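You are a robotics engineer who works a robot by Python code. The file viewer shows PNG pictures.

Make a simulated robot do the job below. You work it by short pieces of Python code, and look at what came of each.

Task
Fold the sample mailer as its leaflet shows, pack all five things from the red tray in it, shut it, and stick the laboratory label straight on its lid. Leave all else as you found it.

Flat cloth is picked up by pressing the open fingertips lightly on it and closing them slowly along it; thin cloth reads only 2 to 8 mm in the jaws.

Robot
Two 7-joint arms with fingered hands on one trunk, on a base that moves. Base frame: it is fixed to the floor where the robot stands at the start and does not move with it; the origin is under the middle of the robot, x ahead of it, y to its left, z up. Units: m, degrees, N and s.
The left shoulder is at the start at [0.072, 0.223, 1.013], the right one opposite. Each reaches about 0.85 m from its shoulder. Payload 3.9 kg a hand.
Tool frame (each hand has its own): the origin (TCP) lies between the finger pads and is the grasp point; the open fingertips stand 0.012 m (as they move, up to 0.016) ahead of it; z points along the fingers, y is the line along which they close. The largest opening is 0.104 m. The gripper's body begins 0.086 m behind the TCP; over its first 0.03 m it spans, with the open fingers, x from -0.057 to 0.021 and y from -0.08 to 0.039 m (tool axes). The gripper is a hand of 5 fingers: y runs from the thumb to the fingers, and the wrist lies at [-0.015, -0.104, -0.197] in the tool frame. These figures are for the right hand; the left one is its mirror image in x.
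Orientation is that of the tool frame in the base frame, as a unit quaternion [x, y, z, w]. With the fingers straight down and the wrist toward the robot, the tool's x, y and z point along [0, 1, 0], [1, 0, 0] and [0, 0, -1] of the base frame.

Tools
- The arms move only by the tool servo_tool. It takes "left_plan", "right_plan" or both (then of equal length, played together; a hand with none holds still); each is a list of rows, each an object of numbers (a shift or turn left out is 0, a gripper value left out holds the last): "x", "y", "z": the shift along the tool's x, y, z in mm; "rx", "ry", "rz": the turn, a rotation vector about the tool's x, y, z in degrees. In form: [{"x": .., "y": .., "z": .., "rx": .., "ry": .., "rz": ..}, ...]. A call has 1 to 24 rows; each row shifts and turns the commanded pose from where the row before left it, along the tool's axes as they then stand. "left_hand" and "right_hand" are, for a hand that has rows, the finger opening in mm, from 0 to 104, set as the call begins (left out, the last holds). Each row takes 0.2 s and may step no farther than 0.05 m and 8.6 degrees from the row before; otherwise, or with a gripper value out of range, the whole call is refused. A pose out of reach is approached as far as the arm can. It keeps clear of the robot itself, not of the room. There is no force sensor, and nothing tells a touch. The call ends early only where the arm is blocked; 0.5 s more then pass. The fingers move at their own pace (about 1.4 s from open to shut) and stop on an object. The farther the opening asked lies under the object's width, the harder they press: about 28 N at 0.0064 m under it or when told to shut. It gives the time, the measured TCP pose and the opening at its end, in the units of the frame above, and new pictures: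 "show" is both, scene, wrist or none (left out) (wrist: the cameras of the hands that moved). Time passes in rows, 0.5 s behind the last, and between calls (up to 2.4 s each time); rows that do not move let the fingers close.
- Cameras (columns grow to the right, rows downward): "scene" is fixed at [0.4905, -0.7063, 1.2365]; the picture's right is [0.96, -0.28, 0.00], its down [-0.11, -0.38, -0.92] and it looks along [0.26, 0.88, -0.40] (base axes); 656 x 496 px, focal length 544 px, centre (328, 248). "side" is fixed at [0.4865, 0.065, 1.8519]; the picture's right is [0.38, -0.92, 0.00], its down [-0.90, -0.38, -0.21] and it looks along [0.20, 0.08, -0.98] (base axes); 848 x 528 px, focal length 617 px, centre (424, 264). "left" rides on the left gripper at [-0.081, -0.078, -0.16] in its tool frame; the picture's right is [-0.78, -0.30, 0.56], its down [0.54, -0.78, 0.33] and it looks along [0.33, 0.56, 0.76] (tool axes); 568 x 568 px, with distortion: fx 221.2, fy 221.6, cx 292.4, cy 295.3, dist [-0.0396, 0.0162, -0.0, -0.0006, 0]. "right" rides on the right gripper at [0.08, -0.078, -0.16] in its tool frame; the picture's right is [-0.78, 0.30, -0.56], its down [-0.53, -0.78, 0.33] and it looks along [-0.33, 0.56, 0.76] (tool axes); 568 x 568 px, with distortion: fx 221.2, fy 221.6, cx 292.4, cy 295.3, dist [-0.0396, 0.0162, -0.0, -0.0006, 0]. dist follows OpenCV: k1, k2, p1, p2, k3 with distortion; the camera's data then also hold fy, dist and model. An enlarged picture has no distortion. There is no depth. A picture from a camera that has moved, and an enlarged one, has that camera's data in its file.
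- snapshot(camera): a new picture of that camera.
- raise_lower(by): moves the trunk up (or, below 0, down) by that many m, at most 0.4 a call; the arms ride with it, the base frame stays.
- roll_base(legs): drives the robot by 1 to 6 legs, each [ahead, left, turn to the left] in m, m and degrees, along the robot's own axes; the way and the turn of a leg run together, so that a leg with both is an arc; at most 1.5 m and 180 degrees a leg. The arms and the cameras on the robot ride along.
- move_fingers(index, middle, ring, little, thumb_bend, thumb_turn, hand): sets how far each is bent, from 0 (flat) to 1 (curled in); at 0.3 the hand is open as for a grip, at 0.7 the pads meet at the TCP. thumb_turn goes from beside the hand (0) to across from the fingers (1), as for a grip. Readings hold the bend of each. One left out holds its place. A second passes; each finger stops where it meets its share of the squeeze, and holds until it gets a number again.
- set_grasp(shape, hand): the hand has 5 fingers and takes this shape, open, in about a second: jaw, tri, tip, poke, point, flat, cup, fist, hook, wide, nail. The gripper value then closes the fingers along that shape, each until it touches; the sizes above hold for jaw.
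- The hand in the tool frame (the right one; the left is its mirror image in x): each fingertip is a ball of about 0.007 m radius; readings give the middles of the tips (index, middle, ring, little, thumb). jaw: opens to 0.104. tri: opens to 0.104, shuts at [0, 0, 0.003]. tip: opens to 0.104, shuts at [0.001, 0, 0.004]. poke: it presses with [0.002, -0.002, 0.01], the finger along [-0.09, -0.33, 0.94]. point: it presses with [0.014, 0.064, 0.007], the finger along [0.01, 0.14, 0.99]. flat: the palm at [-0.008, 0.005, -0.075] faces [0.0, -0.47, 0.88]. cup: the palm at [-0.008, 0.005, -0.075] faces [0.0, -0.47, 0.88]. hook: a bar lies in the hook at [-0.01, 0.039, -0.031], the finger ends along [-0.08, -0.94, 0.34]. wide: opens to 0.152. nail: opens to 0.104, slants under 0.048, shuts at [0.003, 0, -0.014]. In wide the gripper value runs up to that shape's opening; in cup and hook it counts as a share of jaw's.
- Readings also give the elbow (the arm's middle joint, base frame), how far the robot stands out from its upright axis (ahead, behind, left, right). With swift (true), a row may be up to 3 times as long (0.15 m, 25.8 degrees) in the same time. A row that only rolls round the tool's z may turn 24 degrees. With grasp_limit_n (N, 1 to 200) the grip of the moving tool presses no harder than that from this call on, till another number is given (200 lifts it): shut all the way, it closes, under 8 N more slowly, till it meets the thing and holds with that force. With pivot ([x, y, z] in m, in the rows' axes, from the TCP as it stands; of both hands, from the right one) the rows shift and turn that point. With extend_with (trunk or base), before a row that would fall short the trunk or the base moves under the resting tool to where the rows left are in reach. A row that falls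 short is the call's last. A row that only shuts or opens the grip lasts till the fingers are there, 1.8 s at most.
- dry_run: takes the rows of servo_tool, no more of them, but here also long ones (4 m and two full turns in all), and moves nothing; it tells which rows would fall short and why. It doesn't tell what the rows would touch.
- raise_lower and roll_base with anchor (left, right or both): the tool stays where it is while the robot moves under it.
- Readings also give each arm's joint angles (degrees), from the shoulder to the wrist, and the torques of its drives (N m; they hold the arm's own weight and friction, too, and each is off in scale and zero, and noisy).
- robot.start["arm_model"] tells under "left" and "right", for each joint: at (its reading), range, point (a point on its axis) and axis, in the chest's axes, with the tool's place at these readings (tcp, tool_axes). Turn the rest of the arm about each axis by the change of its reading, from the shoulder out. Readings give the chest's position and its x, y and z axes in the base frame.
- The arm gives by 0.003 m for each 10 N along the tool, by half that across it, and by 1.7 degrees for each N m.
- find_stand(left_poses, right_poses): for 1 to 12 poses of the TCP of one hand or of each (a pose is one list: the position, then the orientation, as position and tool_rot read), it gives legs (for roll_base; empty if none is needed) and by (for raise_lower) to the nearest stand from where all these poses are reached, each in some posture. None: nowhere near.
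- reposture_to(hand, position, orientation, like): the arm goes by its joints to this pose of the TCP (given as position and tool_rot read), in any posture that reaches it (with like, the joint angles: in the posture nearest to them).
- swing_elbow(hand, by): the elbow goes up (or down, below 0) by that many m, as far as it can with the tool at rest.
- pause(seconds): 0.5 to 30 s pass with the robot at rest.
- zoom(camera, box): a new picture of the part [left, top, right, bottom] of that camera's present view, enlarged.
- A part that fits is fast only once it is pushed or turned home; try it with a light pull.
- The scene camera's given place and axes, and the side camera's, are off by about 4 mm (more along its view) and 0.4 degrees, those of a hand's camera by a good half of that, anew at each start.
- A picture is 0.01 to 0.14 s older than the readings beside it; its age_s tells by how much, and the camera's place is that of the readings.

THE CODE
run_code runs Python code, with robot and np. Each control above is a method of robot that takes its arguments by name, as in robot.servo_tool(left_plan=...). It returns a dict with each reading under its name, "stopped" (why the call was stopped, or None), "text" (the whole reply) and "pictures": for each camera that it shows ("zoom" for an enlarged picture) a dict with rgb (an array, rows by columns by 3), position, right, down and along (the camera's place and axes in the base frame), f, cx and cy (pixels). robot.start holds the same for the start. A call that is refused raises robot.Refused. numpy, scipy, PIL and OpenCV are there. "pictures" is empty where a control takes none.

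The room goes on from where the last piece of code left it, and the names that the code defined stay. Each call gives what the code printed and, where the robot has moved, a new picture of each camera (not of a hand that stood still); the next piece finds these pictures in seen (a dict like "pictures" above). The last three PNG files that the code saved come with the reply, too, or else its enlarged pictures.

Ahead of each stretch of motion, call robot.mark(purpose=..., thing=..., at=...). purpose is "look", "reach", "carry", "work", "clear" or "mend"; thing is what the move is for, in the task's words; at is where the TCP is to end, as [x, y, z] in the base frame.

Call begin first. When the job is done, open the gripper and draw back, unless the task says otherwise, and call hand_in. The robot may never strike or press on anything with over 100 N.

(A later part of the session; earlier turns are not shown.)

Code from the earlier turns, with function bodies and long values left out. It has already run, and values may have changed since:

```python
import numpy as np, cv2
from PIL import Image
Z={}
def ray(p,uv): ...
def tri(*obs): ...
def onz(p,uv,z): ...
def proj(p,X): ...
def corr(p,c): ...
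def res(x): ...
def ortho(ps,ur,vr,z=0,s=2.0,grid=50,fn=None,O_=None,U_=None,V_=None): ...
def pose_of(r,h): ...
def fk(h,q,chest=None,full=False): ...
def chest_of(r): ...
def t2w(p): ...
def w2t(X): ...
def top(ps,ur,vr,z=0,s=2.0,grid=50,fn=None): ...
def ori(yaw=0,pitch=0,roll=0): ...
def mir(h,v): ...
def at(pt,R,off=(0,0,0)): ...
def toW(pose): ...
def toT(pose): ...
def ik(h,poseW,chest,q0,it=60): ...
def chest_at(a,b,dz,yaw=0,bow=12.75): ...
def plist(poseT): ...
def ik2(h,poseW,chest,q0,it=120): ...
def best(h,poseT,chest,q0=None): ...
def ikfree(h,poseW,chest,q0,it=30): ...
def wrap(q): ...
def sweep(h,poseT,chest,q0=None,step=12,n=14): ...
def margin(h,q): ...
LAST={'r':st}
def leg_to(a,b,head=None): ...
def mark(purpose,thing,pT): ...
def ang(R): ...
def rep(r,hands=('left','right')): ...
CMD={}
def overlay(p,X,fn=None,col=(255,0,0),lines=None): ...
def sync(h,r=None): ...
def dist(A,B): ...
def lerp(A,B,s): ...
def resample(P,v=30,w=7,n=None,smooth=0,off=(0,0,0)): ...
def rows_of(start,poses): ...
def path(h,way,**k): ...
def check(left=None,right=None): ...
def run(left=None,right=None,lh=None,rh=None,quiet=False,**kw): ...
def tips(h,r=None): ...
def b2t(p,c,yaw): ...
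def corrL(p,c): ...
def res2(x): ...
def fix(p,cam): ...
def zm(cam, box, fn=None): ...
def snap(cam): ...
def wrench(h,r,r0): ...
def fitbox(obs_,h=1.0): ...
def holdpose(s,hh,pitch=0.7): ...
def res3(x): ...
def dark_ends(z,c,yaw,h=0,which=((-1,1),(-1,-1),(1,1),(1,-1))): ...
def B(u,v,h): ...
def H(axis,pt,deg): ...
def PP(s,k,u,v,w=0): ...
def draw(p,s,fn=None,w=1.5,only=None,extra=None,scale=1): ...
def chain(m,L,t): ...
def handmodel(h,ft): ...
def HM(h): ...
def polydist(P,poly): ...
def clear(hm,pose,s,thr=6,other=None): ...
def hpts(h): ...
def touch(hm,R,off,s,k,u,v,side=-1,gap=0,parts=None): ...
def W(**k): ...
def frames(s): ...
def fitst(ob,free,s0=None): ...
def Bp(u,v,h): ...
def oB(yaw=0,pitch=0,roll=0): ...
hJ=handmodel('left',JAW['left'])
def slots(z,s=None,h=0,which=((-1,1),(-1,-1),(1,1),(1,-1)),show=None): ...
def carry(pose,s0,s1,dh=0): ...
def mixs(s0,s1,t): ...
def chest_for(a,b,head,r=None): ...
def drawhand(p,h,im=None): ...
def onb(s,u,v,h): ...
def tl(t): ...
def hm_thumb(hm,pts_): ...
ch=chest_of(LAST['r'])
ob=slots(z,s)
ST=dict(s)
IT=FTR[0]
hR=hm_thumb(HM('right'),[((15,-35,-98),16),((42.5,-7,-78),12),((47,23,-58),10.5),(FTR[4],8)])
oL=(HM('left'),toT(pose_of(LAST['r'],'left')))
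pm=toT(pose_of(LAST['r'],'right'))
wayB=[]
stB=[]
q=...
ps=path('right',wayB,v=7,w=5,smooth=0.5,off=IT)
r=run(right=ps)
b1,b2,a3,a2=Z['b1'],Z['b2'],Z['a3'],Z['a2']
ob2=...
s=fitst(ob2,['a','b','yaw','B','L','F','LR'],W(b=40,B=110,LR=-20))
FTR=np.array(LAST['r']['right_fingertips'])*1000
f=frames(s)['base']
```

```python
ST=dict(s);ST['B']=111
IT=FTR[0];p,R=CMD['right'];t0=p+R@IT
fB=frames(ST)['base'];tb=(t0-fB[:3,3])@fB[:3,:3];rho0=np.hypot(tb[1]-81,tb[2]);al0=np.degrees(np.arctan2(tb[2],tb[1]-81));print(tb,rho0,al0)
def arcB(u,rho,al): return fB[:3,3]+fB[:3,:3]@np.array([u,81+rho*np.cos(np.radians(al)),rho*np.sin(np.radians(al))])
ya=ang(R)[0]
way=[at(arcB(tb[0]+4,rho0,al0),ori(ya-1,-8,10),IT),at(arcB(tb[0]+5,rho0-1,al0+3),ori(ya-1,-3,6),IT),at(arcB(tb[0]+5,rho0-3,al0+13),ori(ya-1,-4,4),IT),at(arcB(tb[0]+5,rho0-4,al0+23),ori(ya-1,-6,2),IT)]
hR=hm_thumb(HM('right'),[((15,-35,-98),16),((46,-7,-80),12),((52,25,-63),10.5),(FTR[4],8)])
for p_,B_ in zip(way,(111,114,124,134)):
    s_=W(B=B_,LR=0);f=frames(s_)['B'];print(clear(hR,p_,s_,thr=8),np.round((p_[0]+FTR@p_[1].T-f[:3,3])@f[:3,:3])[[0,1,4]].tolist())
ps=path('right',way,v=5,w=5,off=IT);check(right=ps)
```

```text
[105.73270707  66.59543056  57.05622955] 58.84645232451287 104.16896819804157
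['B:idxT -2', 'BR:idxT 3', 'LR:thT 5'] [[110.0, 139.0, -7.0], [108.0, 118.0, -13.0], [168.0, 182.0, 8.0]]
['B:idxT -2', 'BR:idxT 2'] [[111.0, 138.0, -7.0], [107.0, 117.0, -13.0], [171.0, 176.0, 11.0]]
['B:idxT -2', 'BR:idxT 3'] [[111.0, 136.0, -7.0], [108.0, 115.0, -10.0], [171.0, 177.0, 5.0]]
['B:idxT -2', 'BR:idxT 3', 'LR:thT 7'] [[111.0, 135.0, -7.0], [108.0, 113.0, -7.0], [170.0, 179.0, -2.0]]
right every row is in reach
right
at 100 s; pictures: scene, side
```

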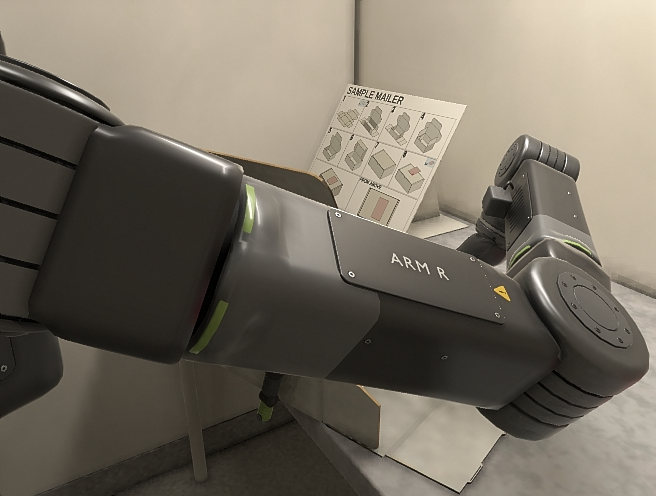

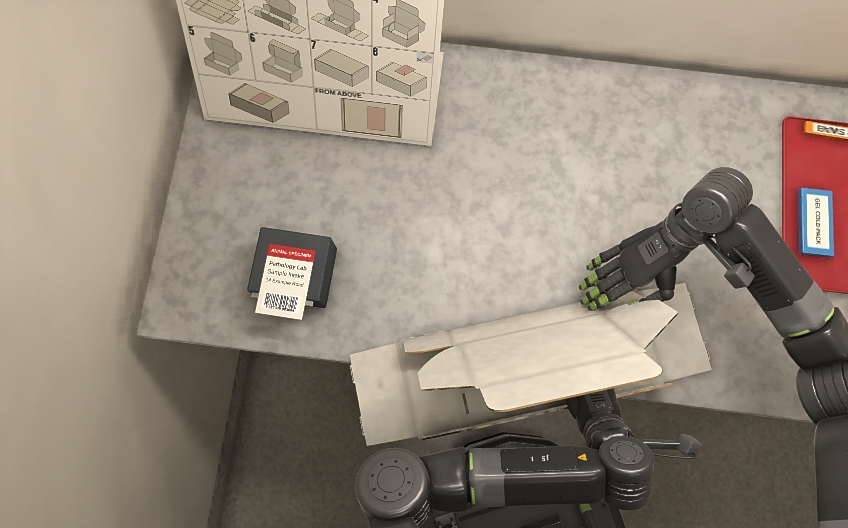

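```python
way=[at(arcB(tb[0]+4,rho0+1,al0),ori(ya-1,-8,10),IT),at(arcB(tb[0]+5,rho0+1,al0+3),ori(ya-1,-2,6),IT),at(arcB(tb[0]+5,rho0,al0+13),ori(ya-1,-2,3),IT),at(arcB(tb[0]+5,rho0-1,al0+23),ori(ya-1,-4,1),IT)]
ps=path('right',way,v=5,w=5,off=IT)
pl=CMD['left']
mark('work','back wall of the mailer',way[-1][0])
r=run(left=[(pl[0]+[0,0,-1.5],pl[1]),(pl[0]+[0,0,-3],pl[1])],right=ps);print(r['right_fingertips'])
s=W(B=130,LR=0,L=2)
Z['b1']=zm('left',[100,0,568,468]);Z['a3']=zm('side',[400,200,800,480]);Z['b2']=zm('right',[50,0,480,430])
draw(Z['b1'],s,'b.png');draw(Z['a3'],s,'a.png');draw(Z['b2'],s,'c.png');
```

```text
t 101.9 stopped: None
left [36.6  9.   8.9] [13.9  2.1 -0.2]  meas-cmd [ 1.1  1.9 10.3] rot [ 2.1  0.3 -0.3] fk-meas [ 1.3 -0.4  0.9] open 0.1027 
   q [59.6, 0.0, -92.8, 104.6, 17.8, -96.8, 89.9] tq [8.13, -0.77, 1.86, 0.11, 1.37, -0.38, 0.07] elbow [-248. -173.  184.]
right [128.4 165.7  21.3] [113.3  -3.1   0.7]  meas-cmd [-1.5  0.9  3.5] rot [-0.1  0.9 -0.5] fk-meas [ 2.  -1.   1.4] open 0.0517 
   q [42.1, 46.6, -35.5, 84.6, 88.4, -86.8, -68.7] tq [11.1, 6.75, 2.09, 3.15, 0.86, -1.18, -0.42] elbow [400. -15. 194.]
[[0.0061, 0.1005, -0.0291], [-0.0115, 0.1057, -0.0192], [-0.0334, 0.0992, -0.0265], [-0.055, 0.0753, -0.0362], [0.0352, 0.0463, -0.0551]]
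at 102 s; pictures: scene, right, side, b.png, a.png, c.png
```

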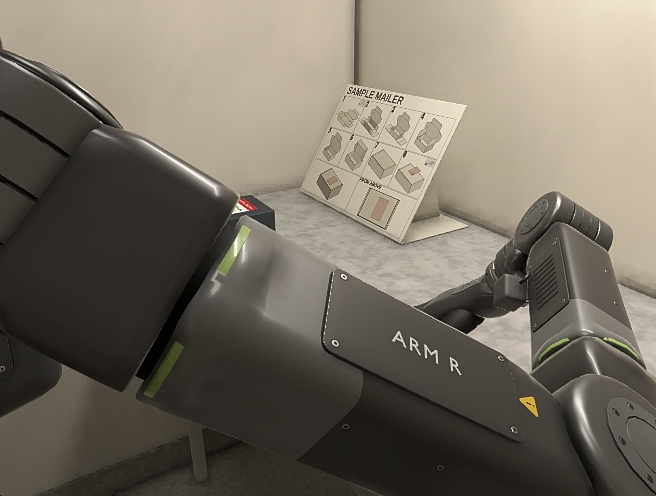

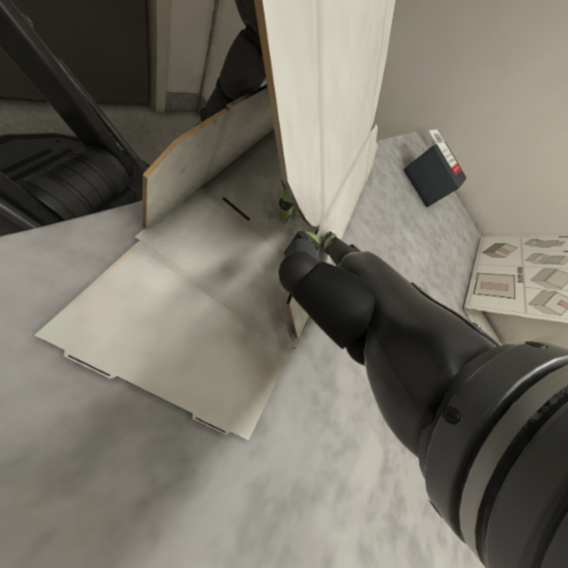

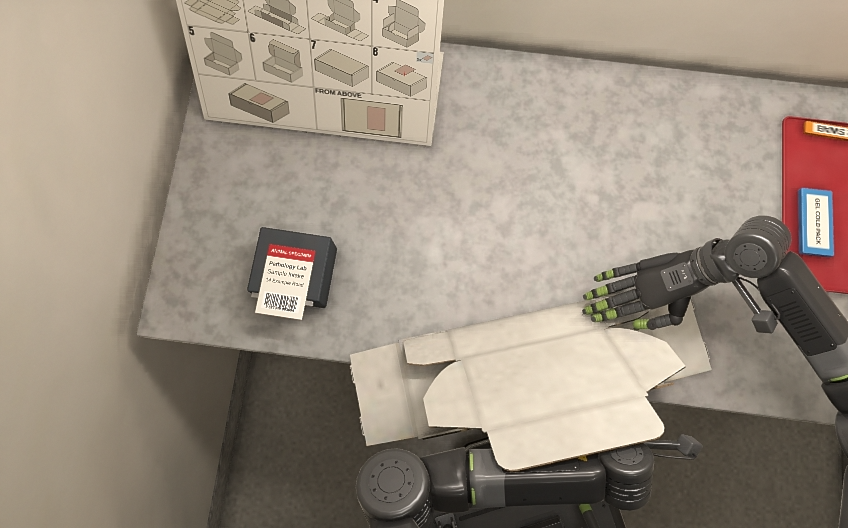

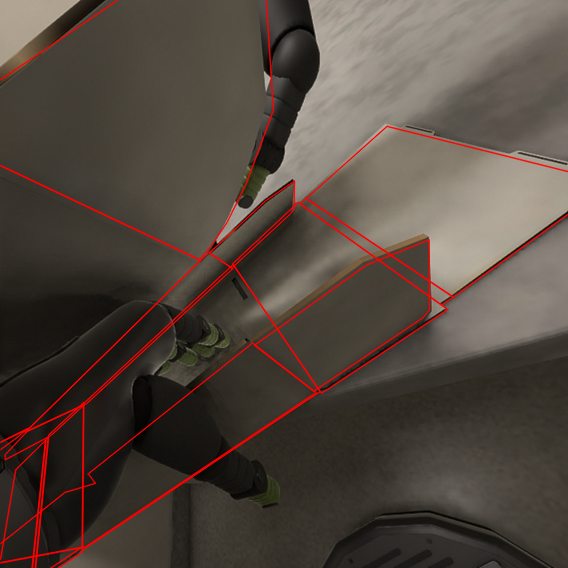

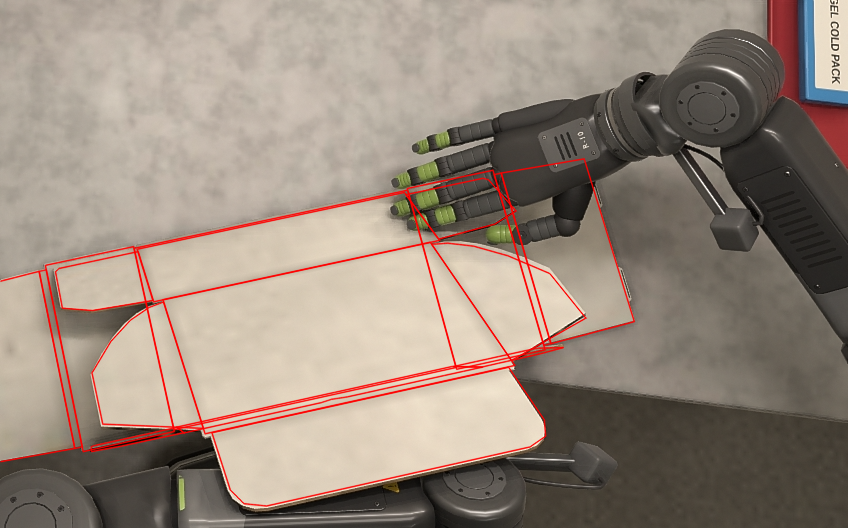

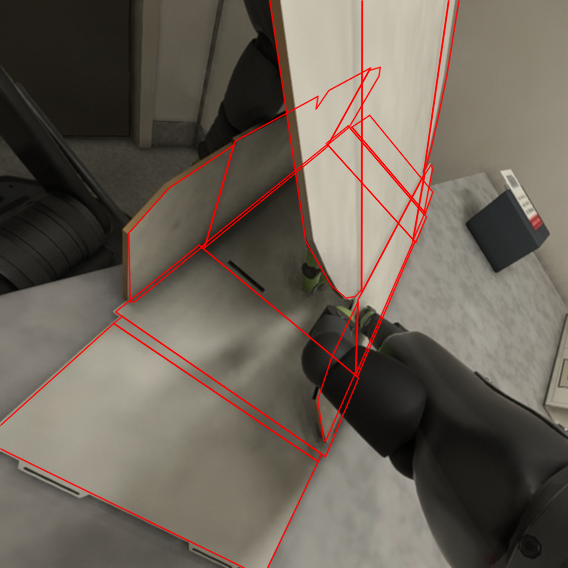

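```python
FTR=np.array(LAST['r']['right_fingertips'])*1000;IT=FTR[0]
hR=hm_thumb(HM('right'),[((15,-35,-98),16),((44,-7,-80),12),((47,27,-64),10.5),(FTR[4],8)])
way=[at(arcB(113,59,115),ori(ya-1,-3,2),IT),at(arcB(114,61,100),ori(ya-2,-3,3),IT),at(arcB(115,63,85),ori(ya-3,-3,4),IT),at(arcB(115,64,68),ori(ya-4,-3,4),IT)]
for p_,B_ in zip(way,(123,108,92,85)):
    s_=W(B=B_,LR=0,L=2);f=frames(s_)['B'];print(clear(hR,p_,s_,thr=8),np.round((p_[0]+FTR@p_[1].T-f[:3,3])@f[:3,:3])[[0,1,4]].tolist())
ps=path('right',way,v=10,w=5,off=IT,smooth=0.5)
mark('clear','back wall of the mailer',way[-1][0])
r=run(right=ps);print(r['right_fingertips'])
s=W(B=85,LR=0,L=2)
Z['b1']=zm('left',[100,0,568,468]);Z['a3']=zm('side',[340,200,760,480]);Z['b2']=zm('right',[0,0,480,480])
draw(Z['b1'],s,'b.png');draw(Z['a3'],s,'a.png');draw(Z['b2'],s,'c.png');
```

```text
['B:idxT -0', 'BR:idxT 4', 'LR:thT 7'] [[113.0, 139.0, -8.0], [107.0, 121.0, -16.0], [168.0, 177.0, -5.0]]
['B:idxT -0', 'BR:idxT 2', 'LR:thT 7'] [[114.0, 141.0, -8.0], [108.0, 126.0, -21.0], [168.0, 178.0, 5.0]]
['B:idxT -1', 'L:idxT 8', 'BR:idxT -0', 'LR:idxP 6'] [[115.0, 144.0, -8.0], [110.0, 132.0, -24.0], [169.0, 175.0, 16.0]]
['BR:thT 7'] [[115.0, 142.0, -19.0], [110.0, 132.0, -36.0], [169.0, 171.0, 9.0]]
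t 104.5 stopped: None
right [114.7 215.8  33.2] [110.8  -3.1   3.8]  meas-cmd [ 0.6 -0.  -0.5] rot [ 0.2 -0.   0. ] fk-meas [ 2.2 -0.7  1.3] open 0.049 
   q [52.5, 39.3, -37.8, 67.4, 86.5, -91.9, -71.9] tq [17.77, 4.14, 3.65, 3.15, 0.88, 0.13, -0.14] elbow [346.  16. 207.]
[[0.012, 0.0974, -0.0264], [-0.0115, 0.1057, -0.0192], [-0.0334, 0.0992, -0.0265], [-0.055, 0.0753, -0.0362], [0.0352, 0.0463, -0.0551]]
at 104 s; pictures: scene, right, side, b.png, a.png, c.png
```

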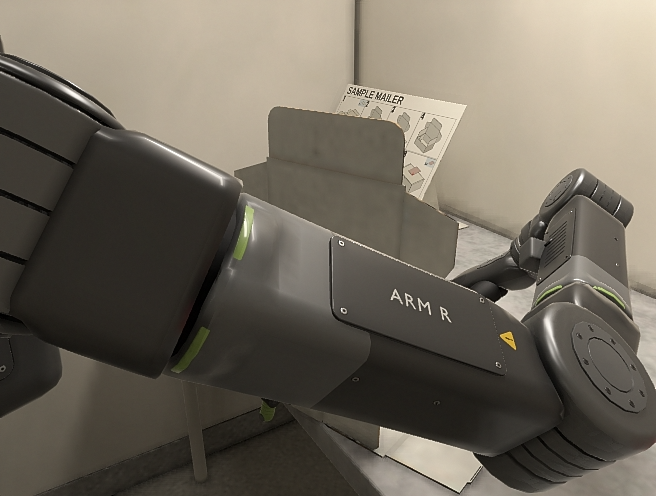

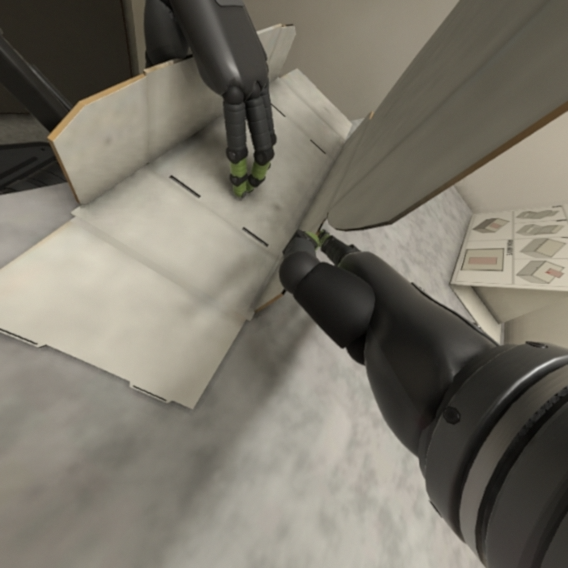

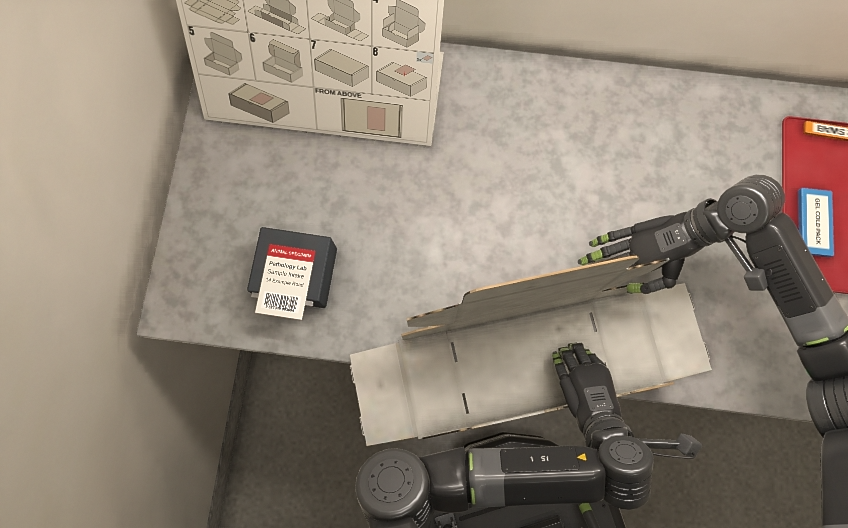

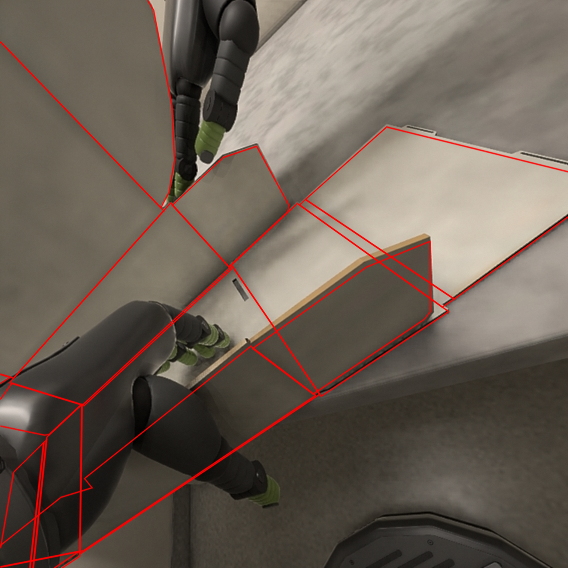

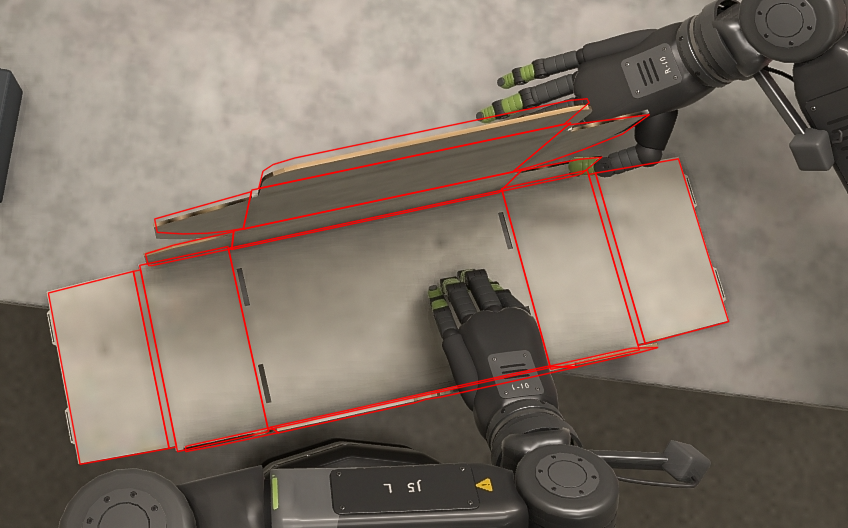

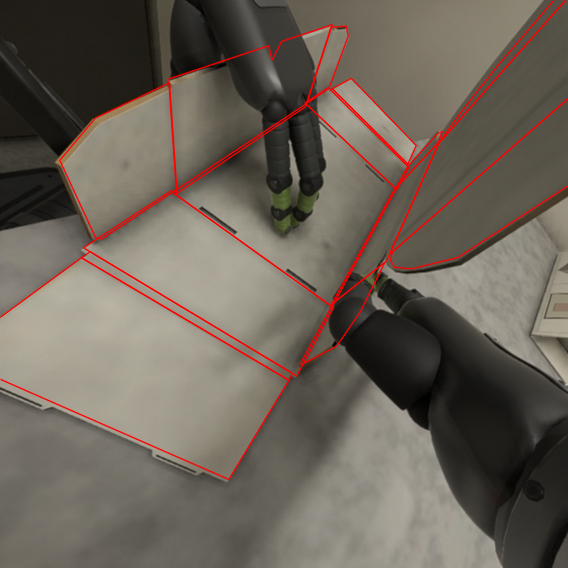

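```python
ST.update(B=86,L=2,LR=0,F=83)
FTR=np.array(LAST['r']['right_fingertips'])*1000;IT=FTR[0]
S1=W(a=-25,b=55,yaw=0)
def Lp(s,u,v,h,pi=0,dy=0): return (onb(s,u,v,h),ori(s['yaw']+dy,pi))
pl=CMD['left'];f=frames(ST)['base'];print(np.round((pl[0]-f[:3,3])@f[:3,:3]))
wl=[(pl[0]+[0,0,14],pl[1]),Lp(ST,62,-68,22,0,-3),Lp(ST,-30,-68,21),Lp(ST,-30,-62,19)]
l1=path('left',wl,v=[9,10,26,8],smooth=0.5)
def Rq(s,v): return at(onb(s,110,v,62),ori(s['yaw']+92,-3,4),IT)
r1=resample([CMD['right'],Rq(ST,95)],n=3)
l2=[];r2=[]
for t in np.linspace(0,1,11)[1:]:
    s_=mixs(ST,S1,t);l2.append(Lp(s_,-30,-59,19));r2.append(Rq(s_,92))
r1=[CMD['right']]*(len(l1)-3)+r1
for p in l1: print(np.round(p[0]),clear(hJ,p,ST,thr=8))
print(clear(hJ,l2[-1],S1,thr=8),clear(hR,r2[-1],S1,thr=8))
check(left=l1+l2,right=r1+r2)
```

```text
[ 74. -59.   0.]
[36.  7.  7.] ['base:midT -3', 'F:thB -11', 'table:midT -0']
[34.  4. 14.] ['base:midT 4', 'F:thB -7', 'table:midT 7']
[29. -2. 20.] ['F:thB -0']
[ 15. -10.  22.] ['F:thB 3']
[ -9. -18.  22.] ['F:thB 3']
[-32. -26.  21.] ['F:thB 4']
[-54. -33.  21.] ['F:thB 1']
[-62. -30.  19.] ['F:thB -4']
['F:thB -7'] ['B:idxM 3', 'L:idxM 5', 'BR:idxM 3', 'LR:idxP 2']
left every row is in reach
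left 
right every row is in reach
right
at 104 s; pictures: scene, side
```

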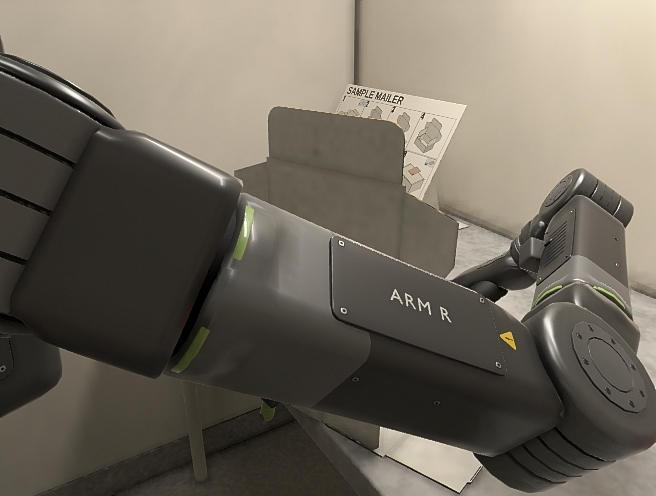

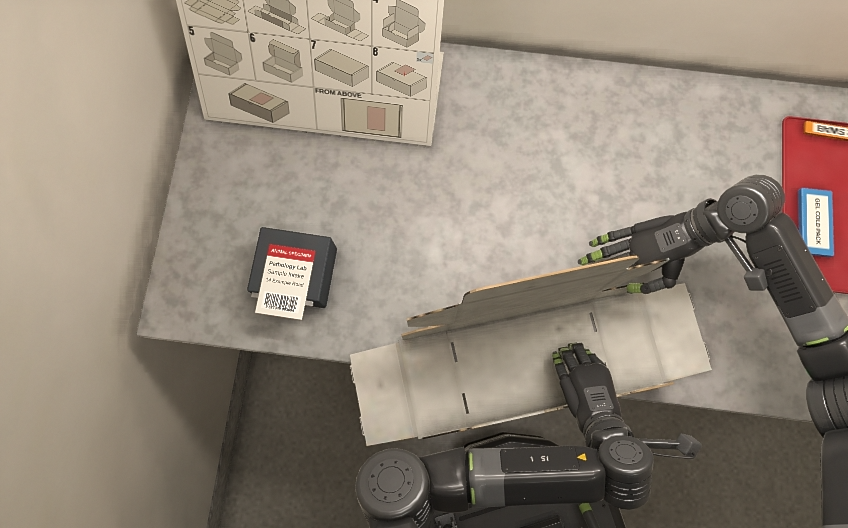

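```python
mark('carry','sample mailer',l2[-1][0])
r=run(left=l1+l2,right=r1+r2)
z=zm('side',[420,270,660,420]);ob=slots(z,S1);print(len(ob));s=fitst(ob,['a','b','yaw'],S1) if len(ob)>1 else S1
Z['a3']=zm('side',[340,200,760,480]);Z['b2']=zm('right',[0,0,480,480])
draw(Z['a3'],s,'a.png');draw(Z['b2'],s,'c.png');
```

```text
t 109.1 stopped: None
left [-57.   -3.   20.6] [0.1 0.3 0. ]  meas-cmd [-2.   1.   1.6] rot [0.3 0.  0.1] fk-meas [ 1.7 -0.9  0.7] open 0.0973 
   q [65.2, 20.6, -91.4, 117.3, 26.3, -81.4, 75.3] tq [13.9, -1.43, 6.67, 2.62, -0.73, 0.14, 0.05] elbow [-360. -213.  218.]
right [184.  161.1  40. ] [92.2 -3.   4.1]  meas-cmd [0.8 0.1 0.1] rot [-0.1  0.   0.2] fk-meas [ 0.5 -0.8  0.6] open 0.0491 
   q [33.3, 58.3, -29.0, 93.2, 92.0, -78.0, -51.0] tq [12.51, 9.27, 5.11, 2.75, 0.86, 0.31, -0.09] elbow [458. -44. 217.]
4
{'a': -32.2, 'b': 54.7, 'yaw': 3.3} res mm [0.8 0.7 0.4 0.7]
at 110 s; pictures: scene, right, left, side, a.png, c.png
```

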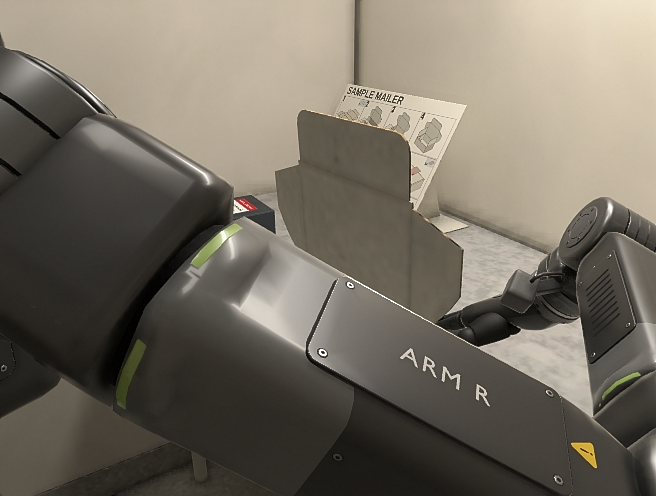

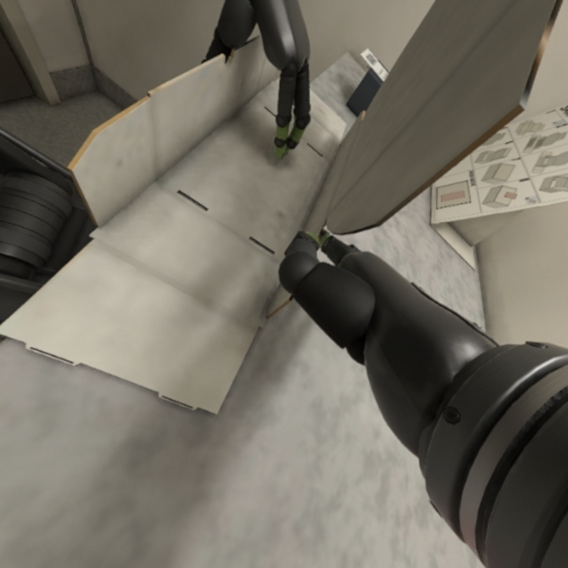

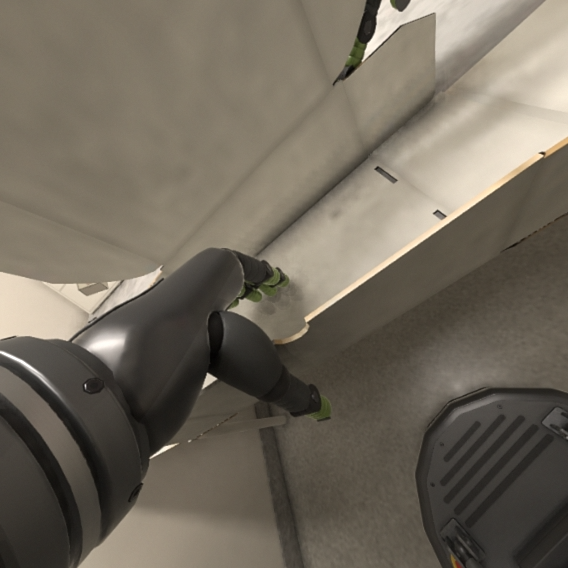

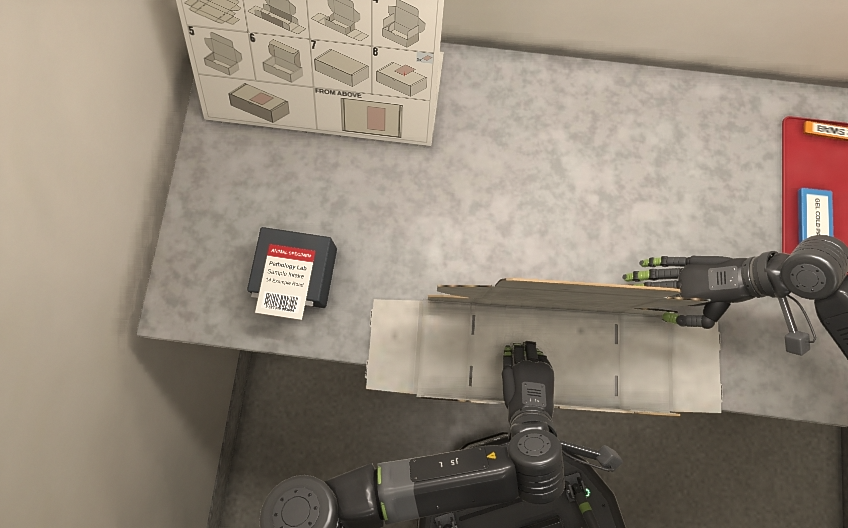

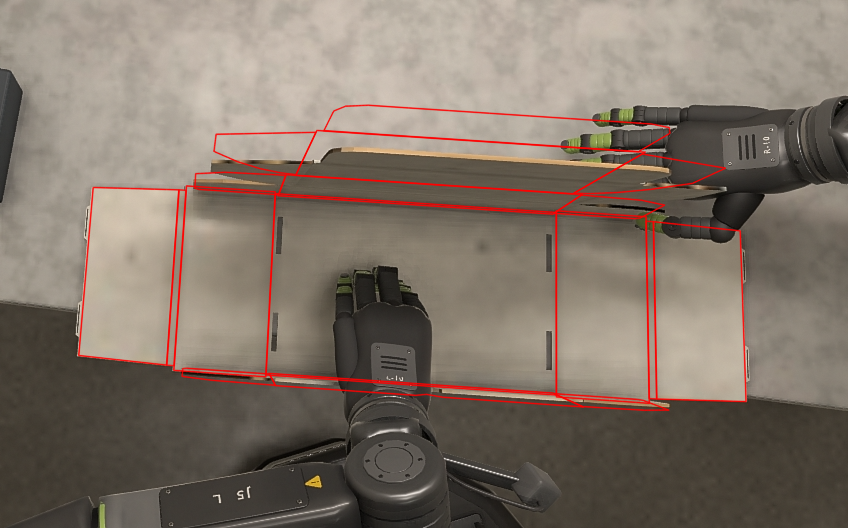

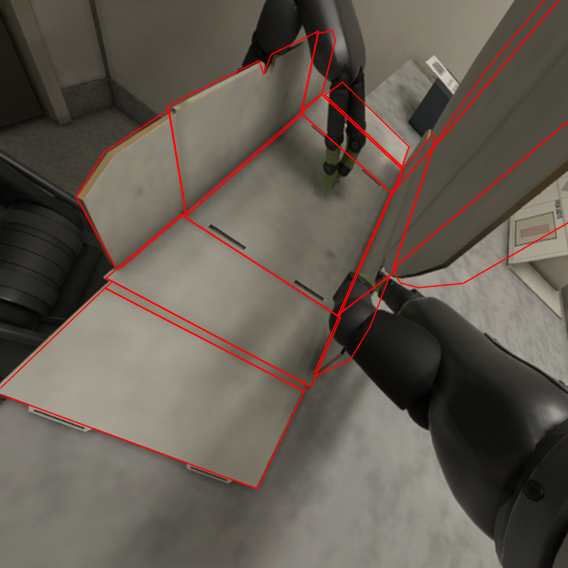

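```python
print(LAST['r']['left_fingertips'])
ST=dict(s)
p,R=CMD['right'];r2=resample([CMD['right'],(p+[4,-7.5,0],R)],n=3);r2+=[r2[-1]]*2
pl=CMD['left'];l2=[pl]*5+resample([pl,(pl[0]+[0,-5,-9],pl[1]),(pl[0]+[0,-6,-16],pl[1])],v=[5,3.5])
mark('work','sample mailer',l2[-1][0])
r=run(left=l2,right=r2);print(np.round(tips('left'),1),r['left_fingertips'])
z=zm('side',[420,270,660,420]);ob=slots(z,ST);print(len(ob));ST=fitst(ob,['a','b','yaw'],ST)
```

```text
[[-0.0053, 0.0572, 0.0028], [0.011, 0.0591, 0.0038], [0.0283, 0.0597, -0.0002], [0.043, 0.0562, -0.0176], [-0.0001, -0.0604, 0.0024]]
t 113.3 stopped: None
left [-56.4  -8.8   8.7] [0.2 1.4 0.1]  meas-cmd [-1.4  1.2  5.7] rot [1.4 0.1 0.2] fk-meas [ 1.4 -1.7  0.7] open 0.0951 
   q [63.4, 21.0, -92.8, 117.7, 22.7, -80.8, 76.3] tq [10.01, 0.05, 3.56, 1.67, 0.16, -0.02, 0.07] elbow [-356. -219.  210.]
right [188.6 152.9  39.7] [92.  -3.   3.9]  meas-cmd [ 1.4 -0.6 -0.2] rot [0.1 0.  0. ] fk-meas [-0.3 -1.6  0.8] open 0.0495 
   q [31.4, 59.8, -28.3, 95.1, 92.7, -77.0, -50.6] tq [11.84, 9.66, 4.56, 2.98, 0.91, 0.26, -0.17] elbow [468. -53. 219.]
[[-51.3  48.4   7.3]
 [-67.6  50.3   7.4]
 [-84.9  50.7  10.4]
 [-99.6  46.7  27.7]
 [-56.2 -66.7   5.5]] [[-0.0053, 0.0572, 0.0028], [0.011, 0.0591, 0.0028], [0.0283, 0.0597, -0.0002], [0.043, 0.0562, -0.0176], [0.0, -0.0579, 0.0018]]
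4
{'a': -30.8, 'b': 52.5, 'yaw': 1.4} res mm [0.5 0.5 0.5 0.5]
at 114 s; pictures: scene, right, left, side, 250_zoom.png
```

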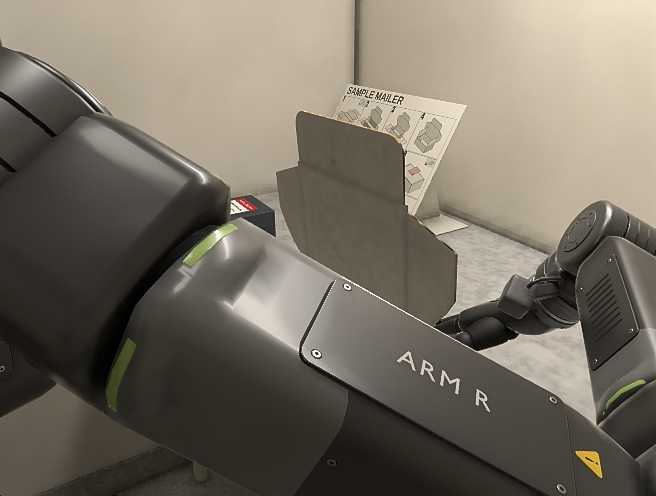

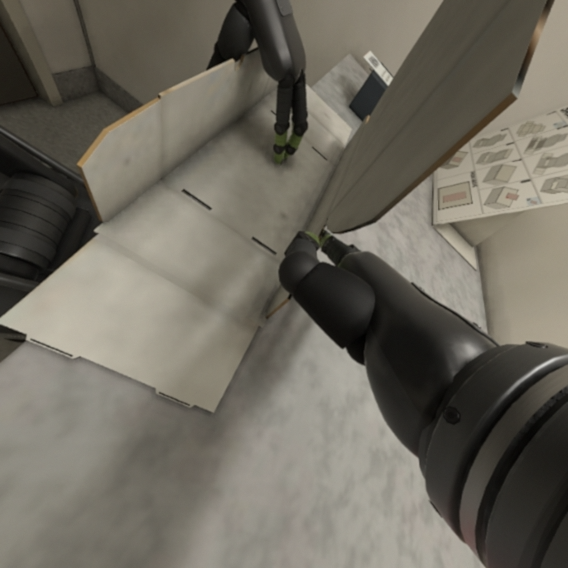

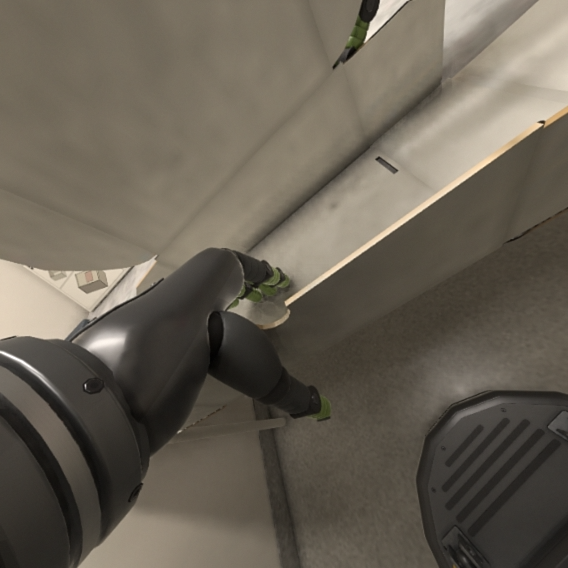

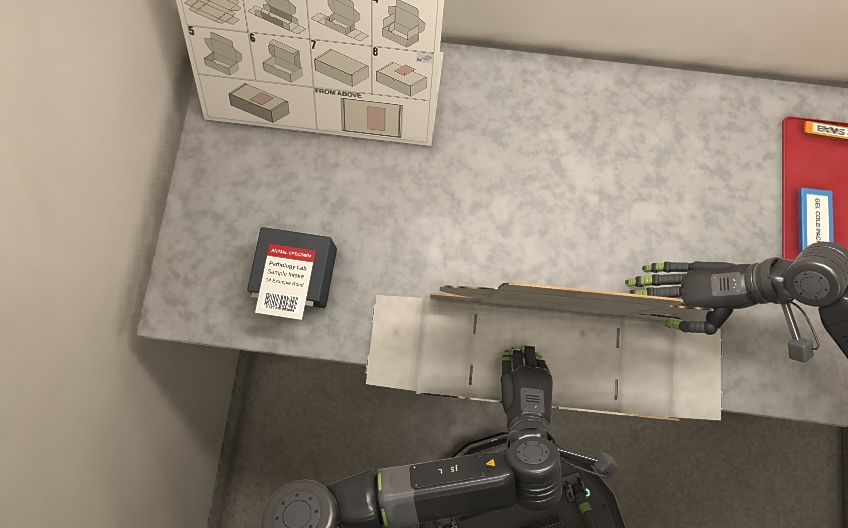

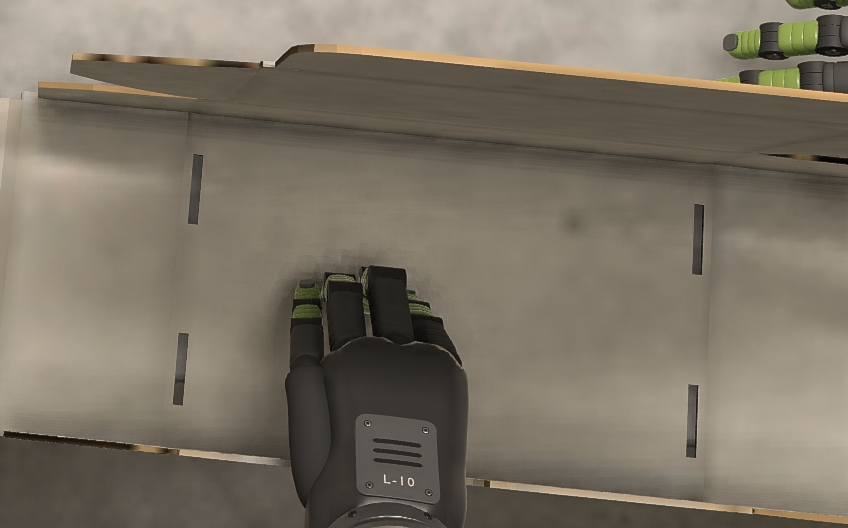

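```python
ST.update(F=83,B=86)
FTR=np.array(LAST['r']['right_fingertips'])*1000;IT=FTR[0]
way=[at(onb(ST,125,100,64),oB(92,-3,3),IT),at(onb(ST,175,102,60),oB(92,-6,1),IT),at(onb(ST,186,102,43),oB(92,-8,0),IT)]
ps=path('right',way,v=[10,22,14],smooth=0.5,off=IT)
for p in ps: print(np.round(p[0]+p[1]@IT),clear(hR,p,ST,thr=8))
mark('reach','right back ear of the mailer',way[-1][0])
r=run(right=ps)
r=robot.move_fingers(middle=1,ring=1,little=1,hand='right');rep(r,['right']);print(r['right_fingertips'],r['right_bend'])
```

```text
[ 90. 149.  63.] ['B:idxT 4', 'BR:idxM 3', 'LR:idxM 6']
[ 98. 155.  63.] []
[116. 157.  62.] []
[134. 158.  60.] []
[146. 159.  53.] []
[153. 159.  43.] []
t 116.7 stopped: None
right [252.3 176.1  30.1] [93.5 -8.  -0.1]  meas-cmd [-0.1 -0.   0.2] rot [ 0.1 -0.   0. ] fk-meas [ 0.2 -1.7  0. ] open 0.0491 
   q [28.9, 64.6, -26.8, 91.1, 92.2, -77.0, -60.3] tq [12.08, 10.31, 4.62, 1.88, 0.63, 0.23, -0.14] elbow [488. -60. 238.]
t 118.2 stopped: None
right [252.2 176.4  30.2] [93.5 -8.  -0.1]  meas-cmd [-0.2  0.3  0.3] rot [ 0.1 -0.   0. ] fk-meas [-0.1 -1.7  0. ] open 0.0493 
   q [29.0, 64.5, -26.8, 91.0, 92.2, -77.1, -60.3] tq [11.61, 11.38, 4.55, 2.13, 0.67, 0.28, -0.02] elbow [488. -60. 238.]
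[[0.0123, 0.0977, -0.0272], [-0.0111, 0.0505, 0.01], [-0.033, 0.0451, 0.004], [-0.0588, 0.0389, -0.0128], [0.0359, 0.047, -0.055]] [0.0, 0.35, 0.4, 0.45, 1.0, 0.12]
at 118 s; pictures: scene, right, side
```

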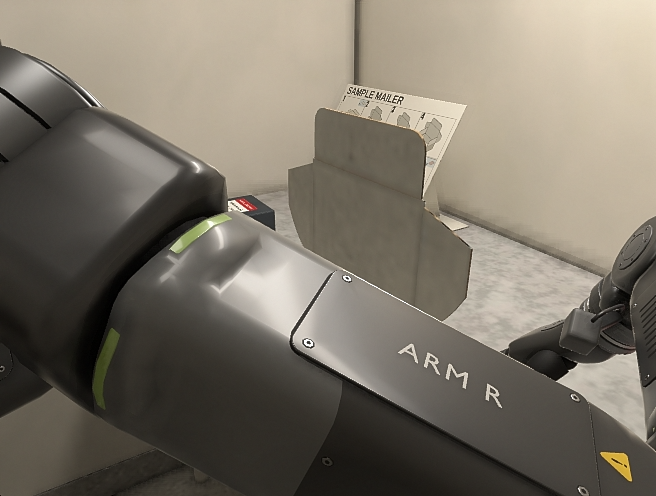

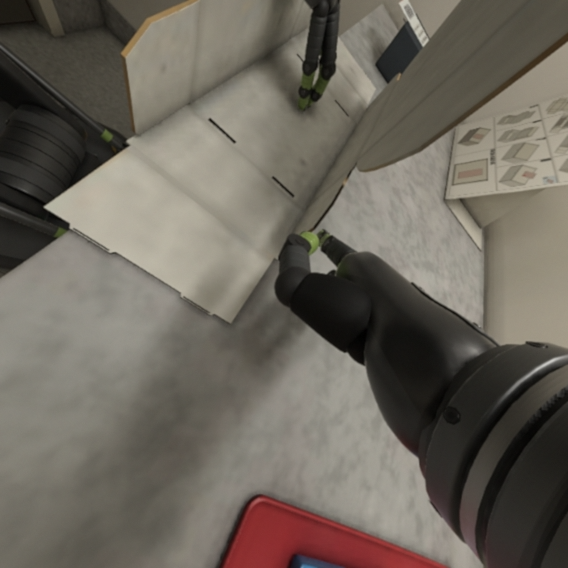

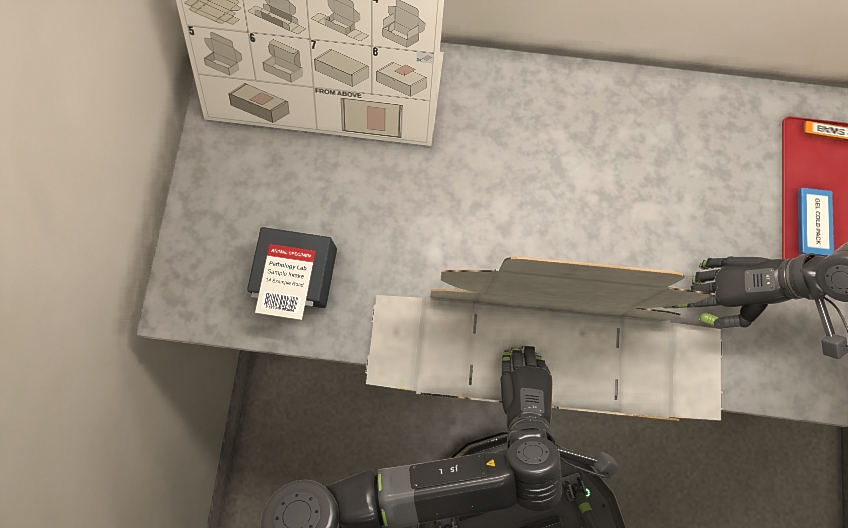

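```python
r=robot.snapshot(camera='right');print(r.get('right_fingertips'),r.get('right_bend'),r.get('clock'))
Z['a3']=zm('side',[400,230,760,454]);Z['b2']=zm('right',[0,0,480,480]);Z['a2']=zm('scene',[250,90,560,324])
draw(Z['a3'],ST,'a.png');draw(Z['b2'],ST,'c.png');draw(Z['a2'],ST,'b.png');
```

```text
None None None
at 121 s; pictures: a.png, c.png, b.png
```

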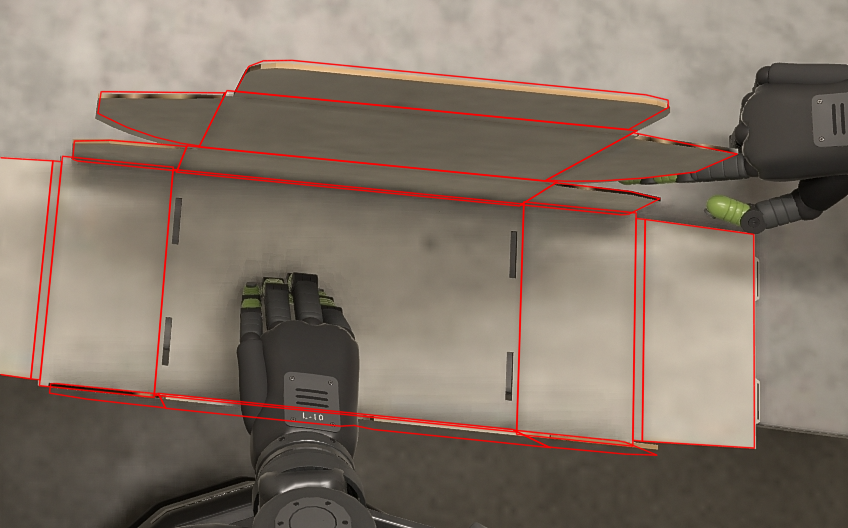

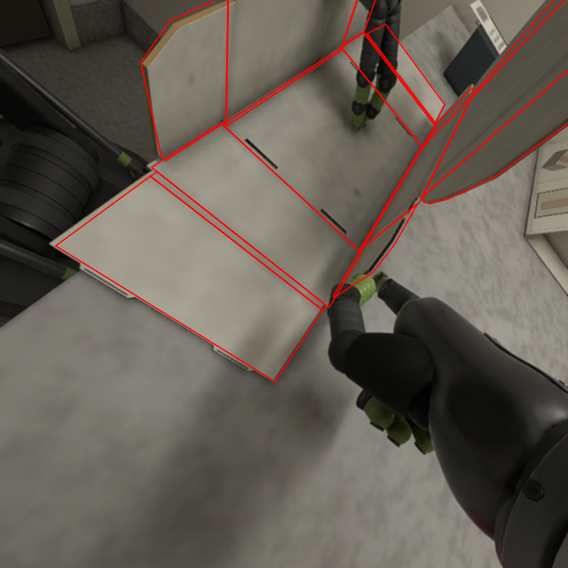

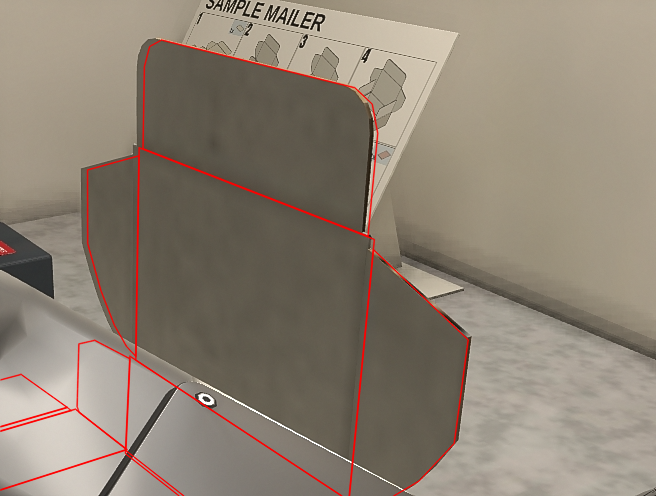

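```python
ST.update(F=87,B=86.5)
FTR=np.array([(12.3,97.7,-27.2),(-11,-8,-30),(-30,-8,-33),(-47,-5,-42),(35.9,47,-55)]);IT=FTR[0]
hR=hm_thumb(handmodel('right',FTR),[((15,-35,-98),16),((44,-7,-80),12),((47,27,-64),10.5),(FTR[4],8)])
oL=(HM('left'),toT(pose_of(LAST['r'],'left')))
ch=chest_of(LAST['r']);q=np.array(LAST['r']['right_joint angles'])
way=[];sts=[]
for be,ya in[(3,92),(20,92),(40,90),(60,87),(80,82),(100,76),(115,71),(131,67)]:
    s_=W(BR=be);p=touch(hR,oB(ya,-8),IT,s_,'BR',185,81+43,parts=['idxT']);way.append(p);sts.append(s_)
    m,q,el=best('right',p,ch,q);print(be,np.round(p[0]+p[1]@IT),clear(hR,p,s_,thr=12,other=oL),clear(oL[0],oL[1],s_,thr=12),m)
ps=path('right',way,v=12,w=5,smooth=0.5,off=IT)
back=[touch(hR,oB(ya,-8),IT,W(BR=be),'BR',185,81+43,parts=['idxT']) for be,ya in[(105,72),(80,76),(62,78)]]
pb=resample([way[-1]]+back,v=18,off=IT,smooth=0.5)
check(right=ps+pb);print(len(ps),len(pb))
```

```text
3 [152. 146.  41.] ['BR:idxT -0'] ['base:midT -0', 'F:thB -2', 'table:midT 3'] 45
20 [152. 128.  42.] ['BR:idxT -0'] ['base:midT -0', 'F:thB -2', 'table:midT 3'] 46
40 [144. 109.  43.] ['BR:idxT -0'] ['base:midT -0', 'F:thB -2', 'table:midT 3'] 39
60 [131.  93.  44.] ['BR:idxT -0'] ['base:midT -0', 'F:thB -2', 'table:midT 3'] 33
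80 [112.  82.  45.] ['BR:idxT -0'] ['base:midT -0', 'F:thB -2', 'table:midT 3'] 27
100 [91. 79. 45.] ['BR:idxT -0'] ['base:midT -0', 'F:thB -2', 'table:midT 3'] 22
115 [76. 81. 45.] ['BR:idxT -0'] ['base:midT -0', 'F:thB -2', 'table:midT 3'] 19
131 [60. 88. 45.] ['BR:idxT -0'] ['base:midT -0', 'F:thB -2', 'table:midT 3'] 18
right every row is in reach
right 
13 5
at 122 s; pictures: scene, left, side
```

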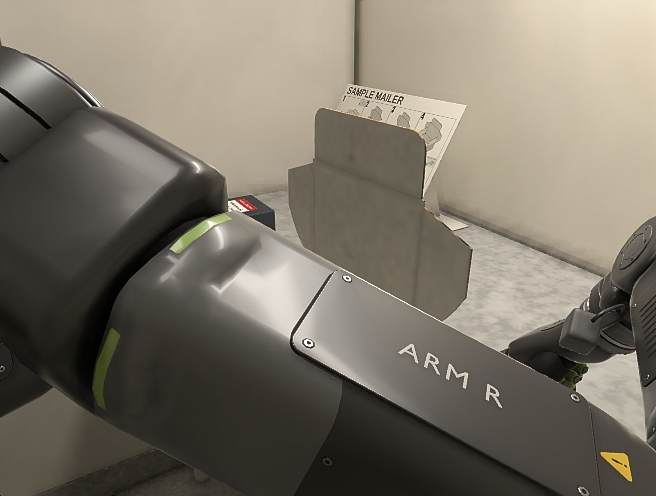

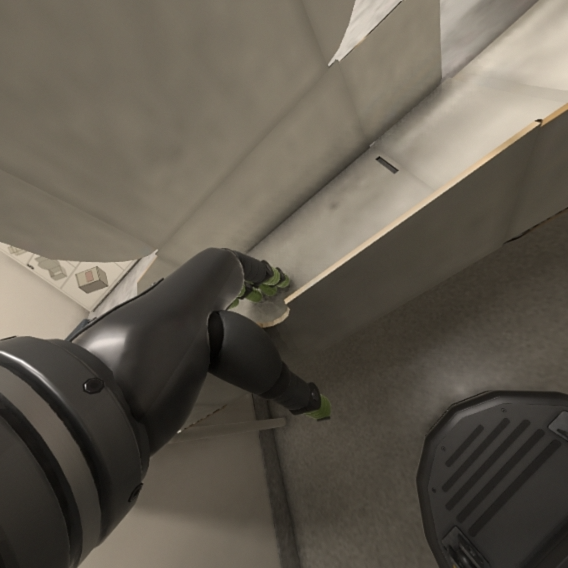

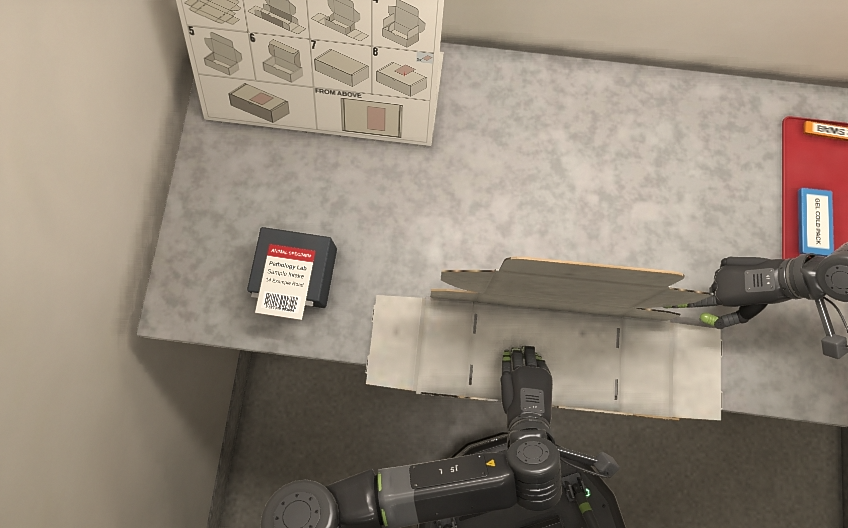

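```python
mark('work','right back ear of the mailer',ps[-1][0])
r=run(right=ps)
z=zm('side',[420,200,700,440]);s1=W(BR=131)
im=draw(z,s1);im=drawhand(z,'right',im);Image.fromarray(im).save('a.png')
w=snap('right');draw(w,s1,'b.png',scale=1.5)
```

```text
t 125.0 stopped: None
right [159.4  61.3  31.5] [68.4 -7.8  0.2]  meas-cmd [ 1.2 -1.   0.3] rot [-0.1  0.2 -0. ] fk-meas [-0.  -1.6  0.9] open 0.049 
   q [16.4, 66.9, -27.7, 125.6, 65.6, -64.1, -1.9] tq [8.84, 9.2, 4.22, 2.36, 0.21, 0.9, -0.09] elbow [505. -90. 235.]
at 125 s; pictures: scene, right, left, side, a.png, b.png
```

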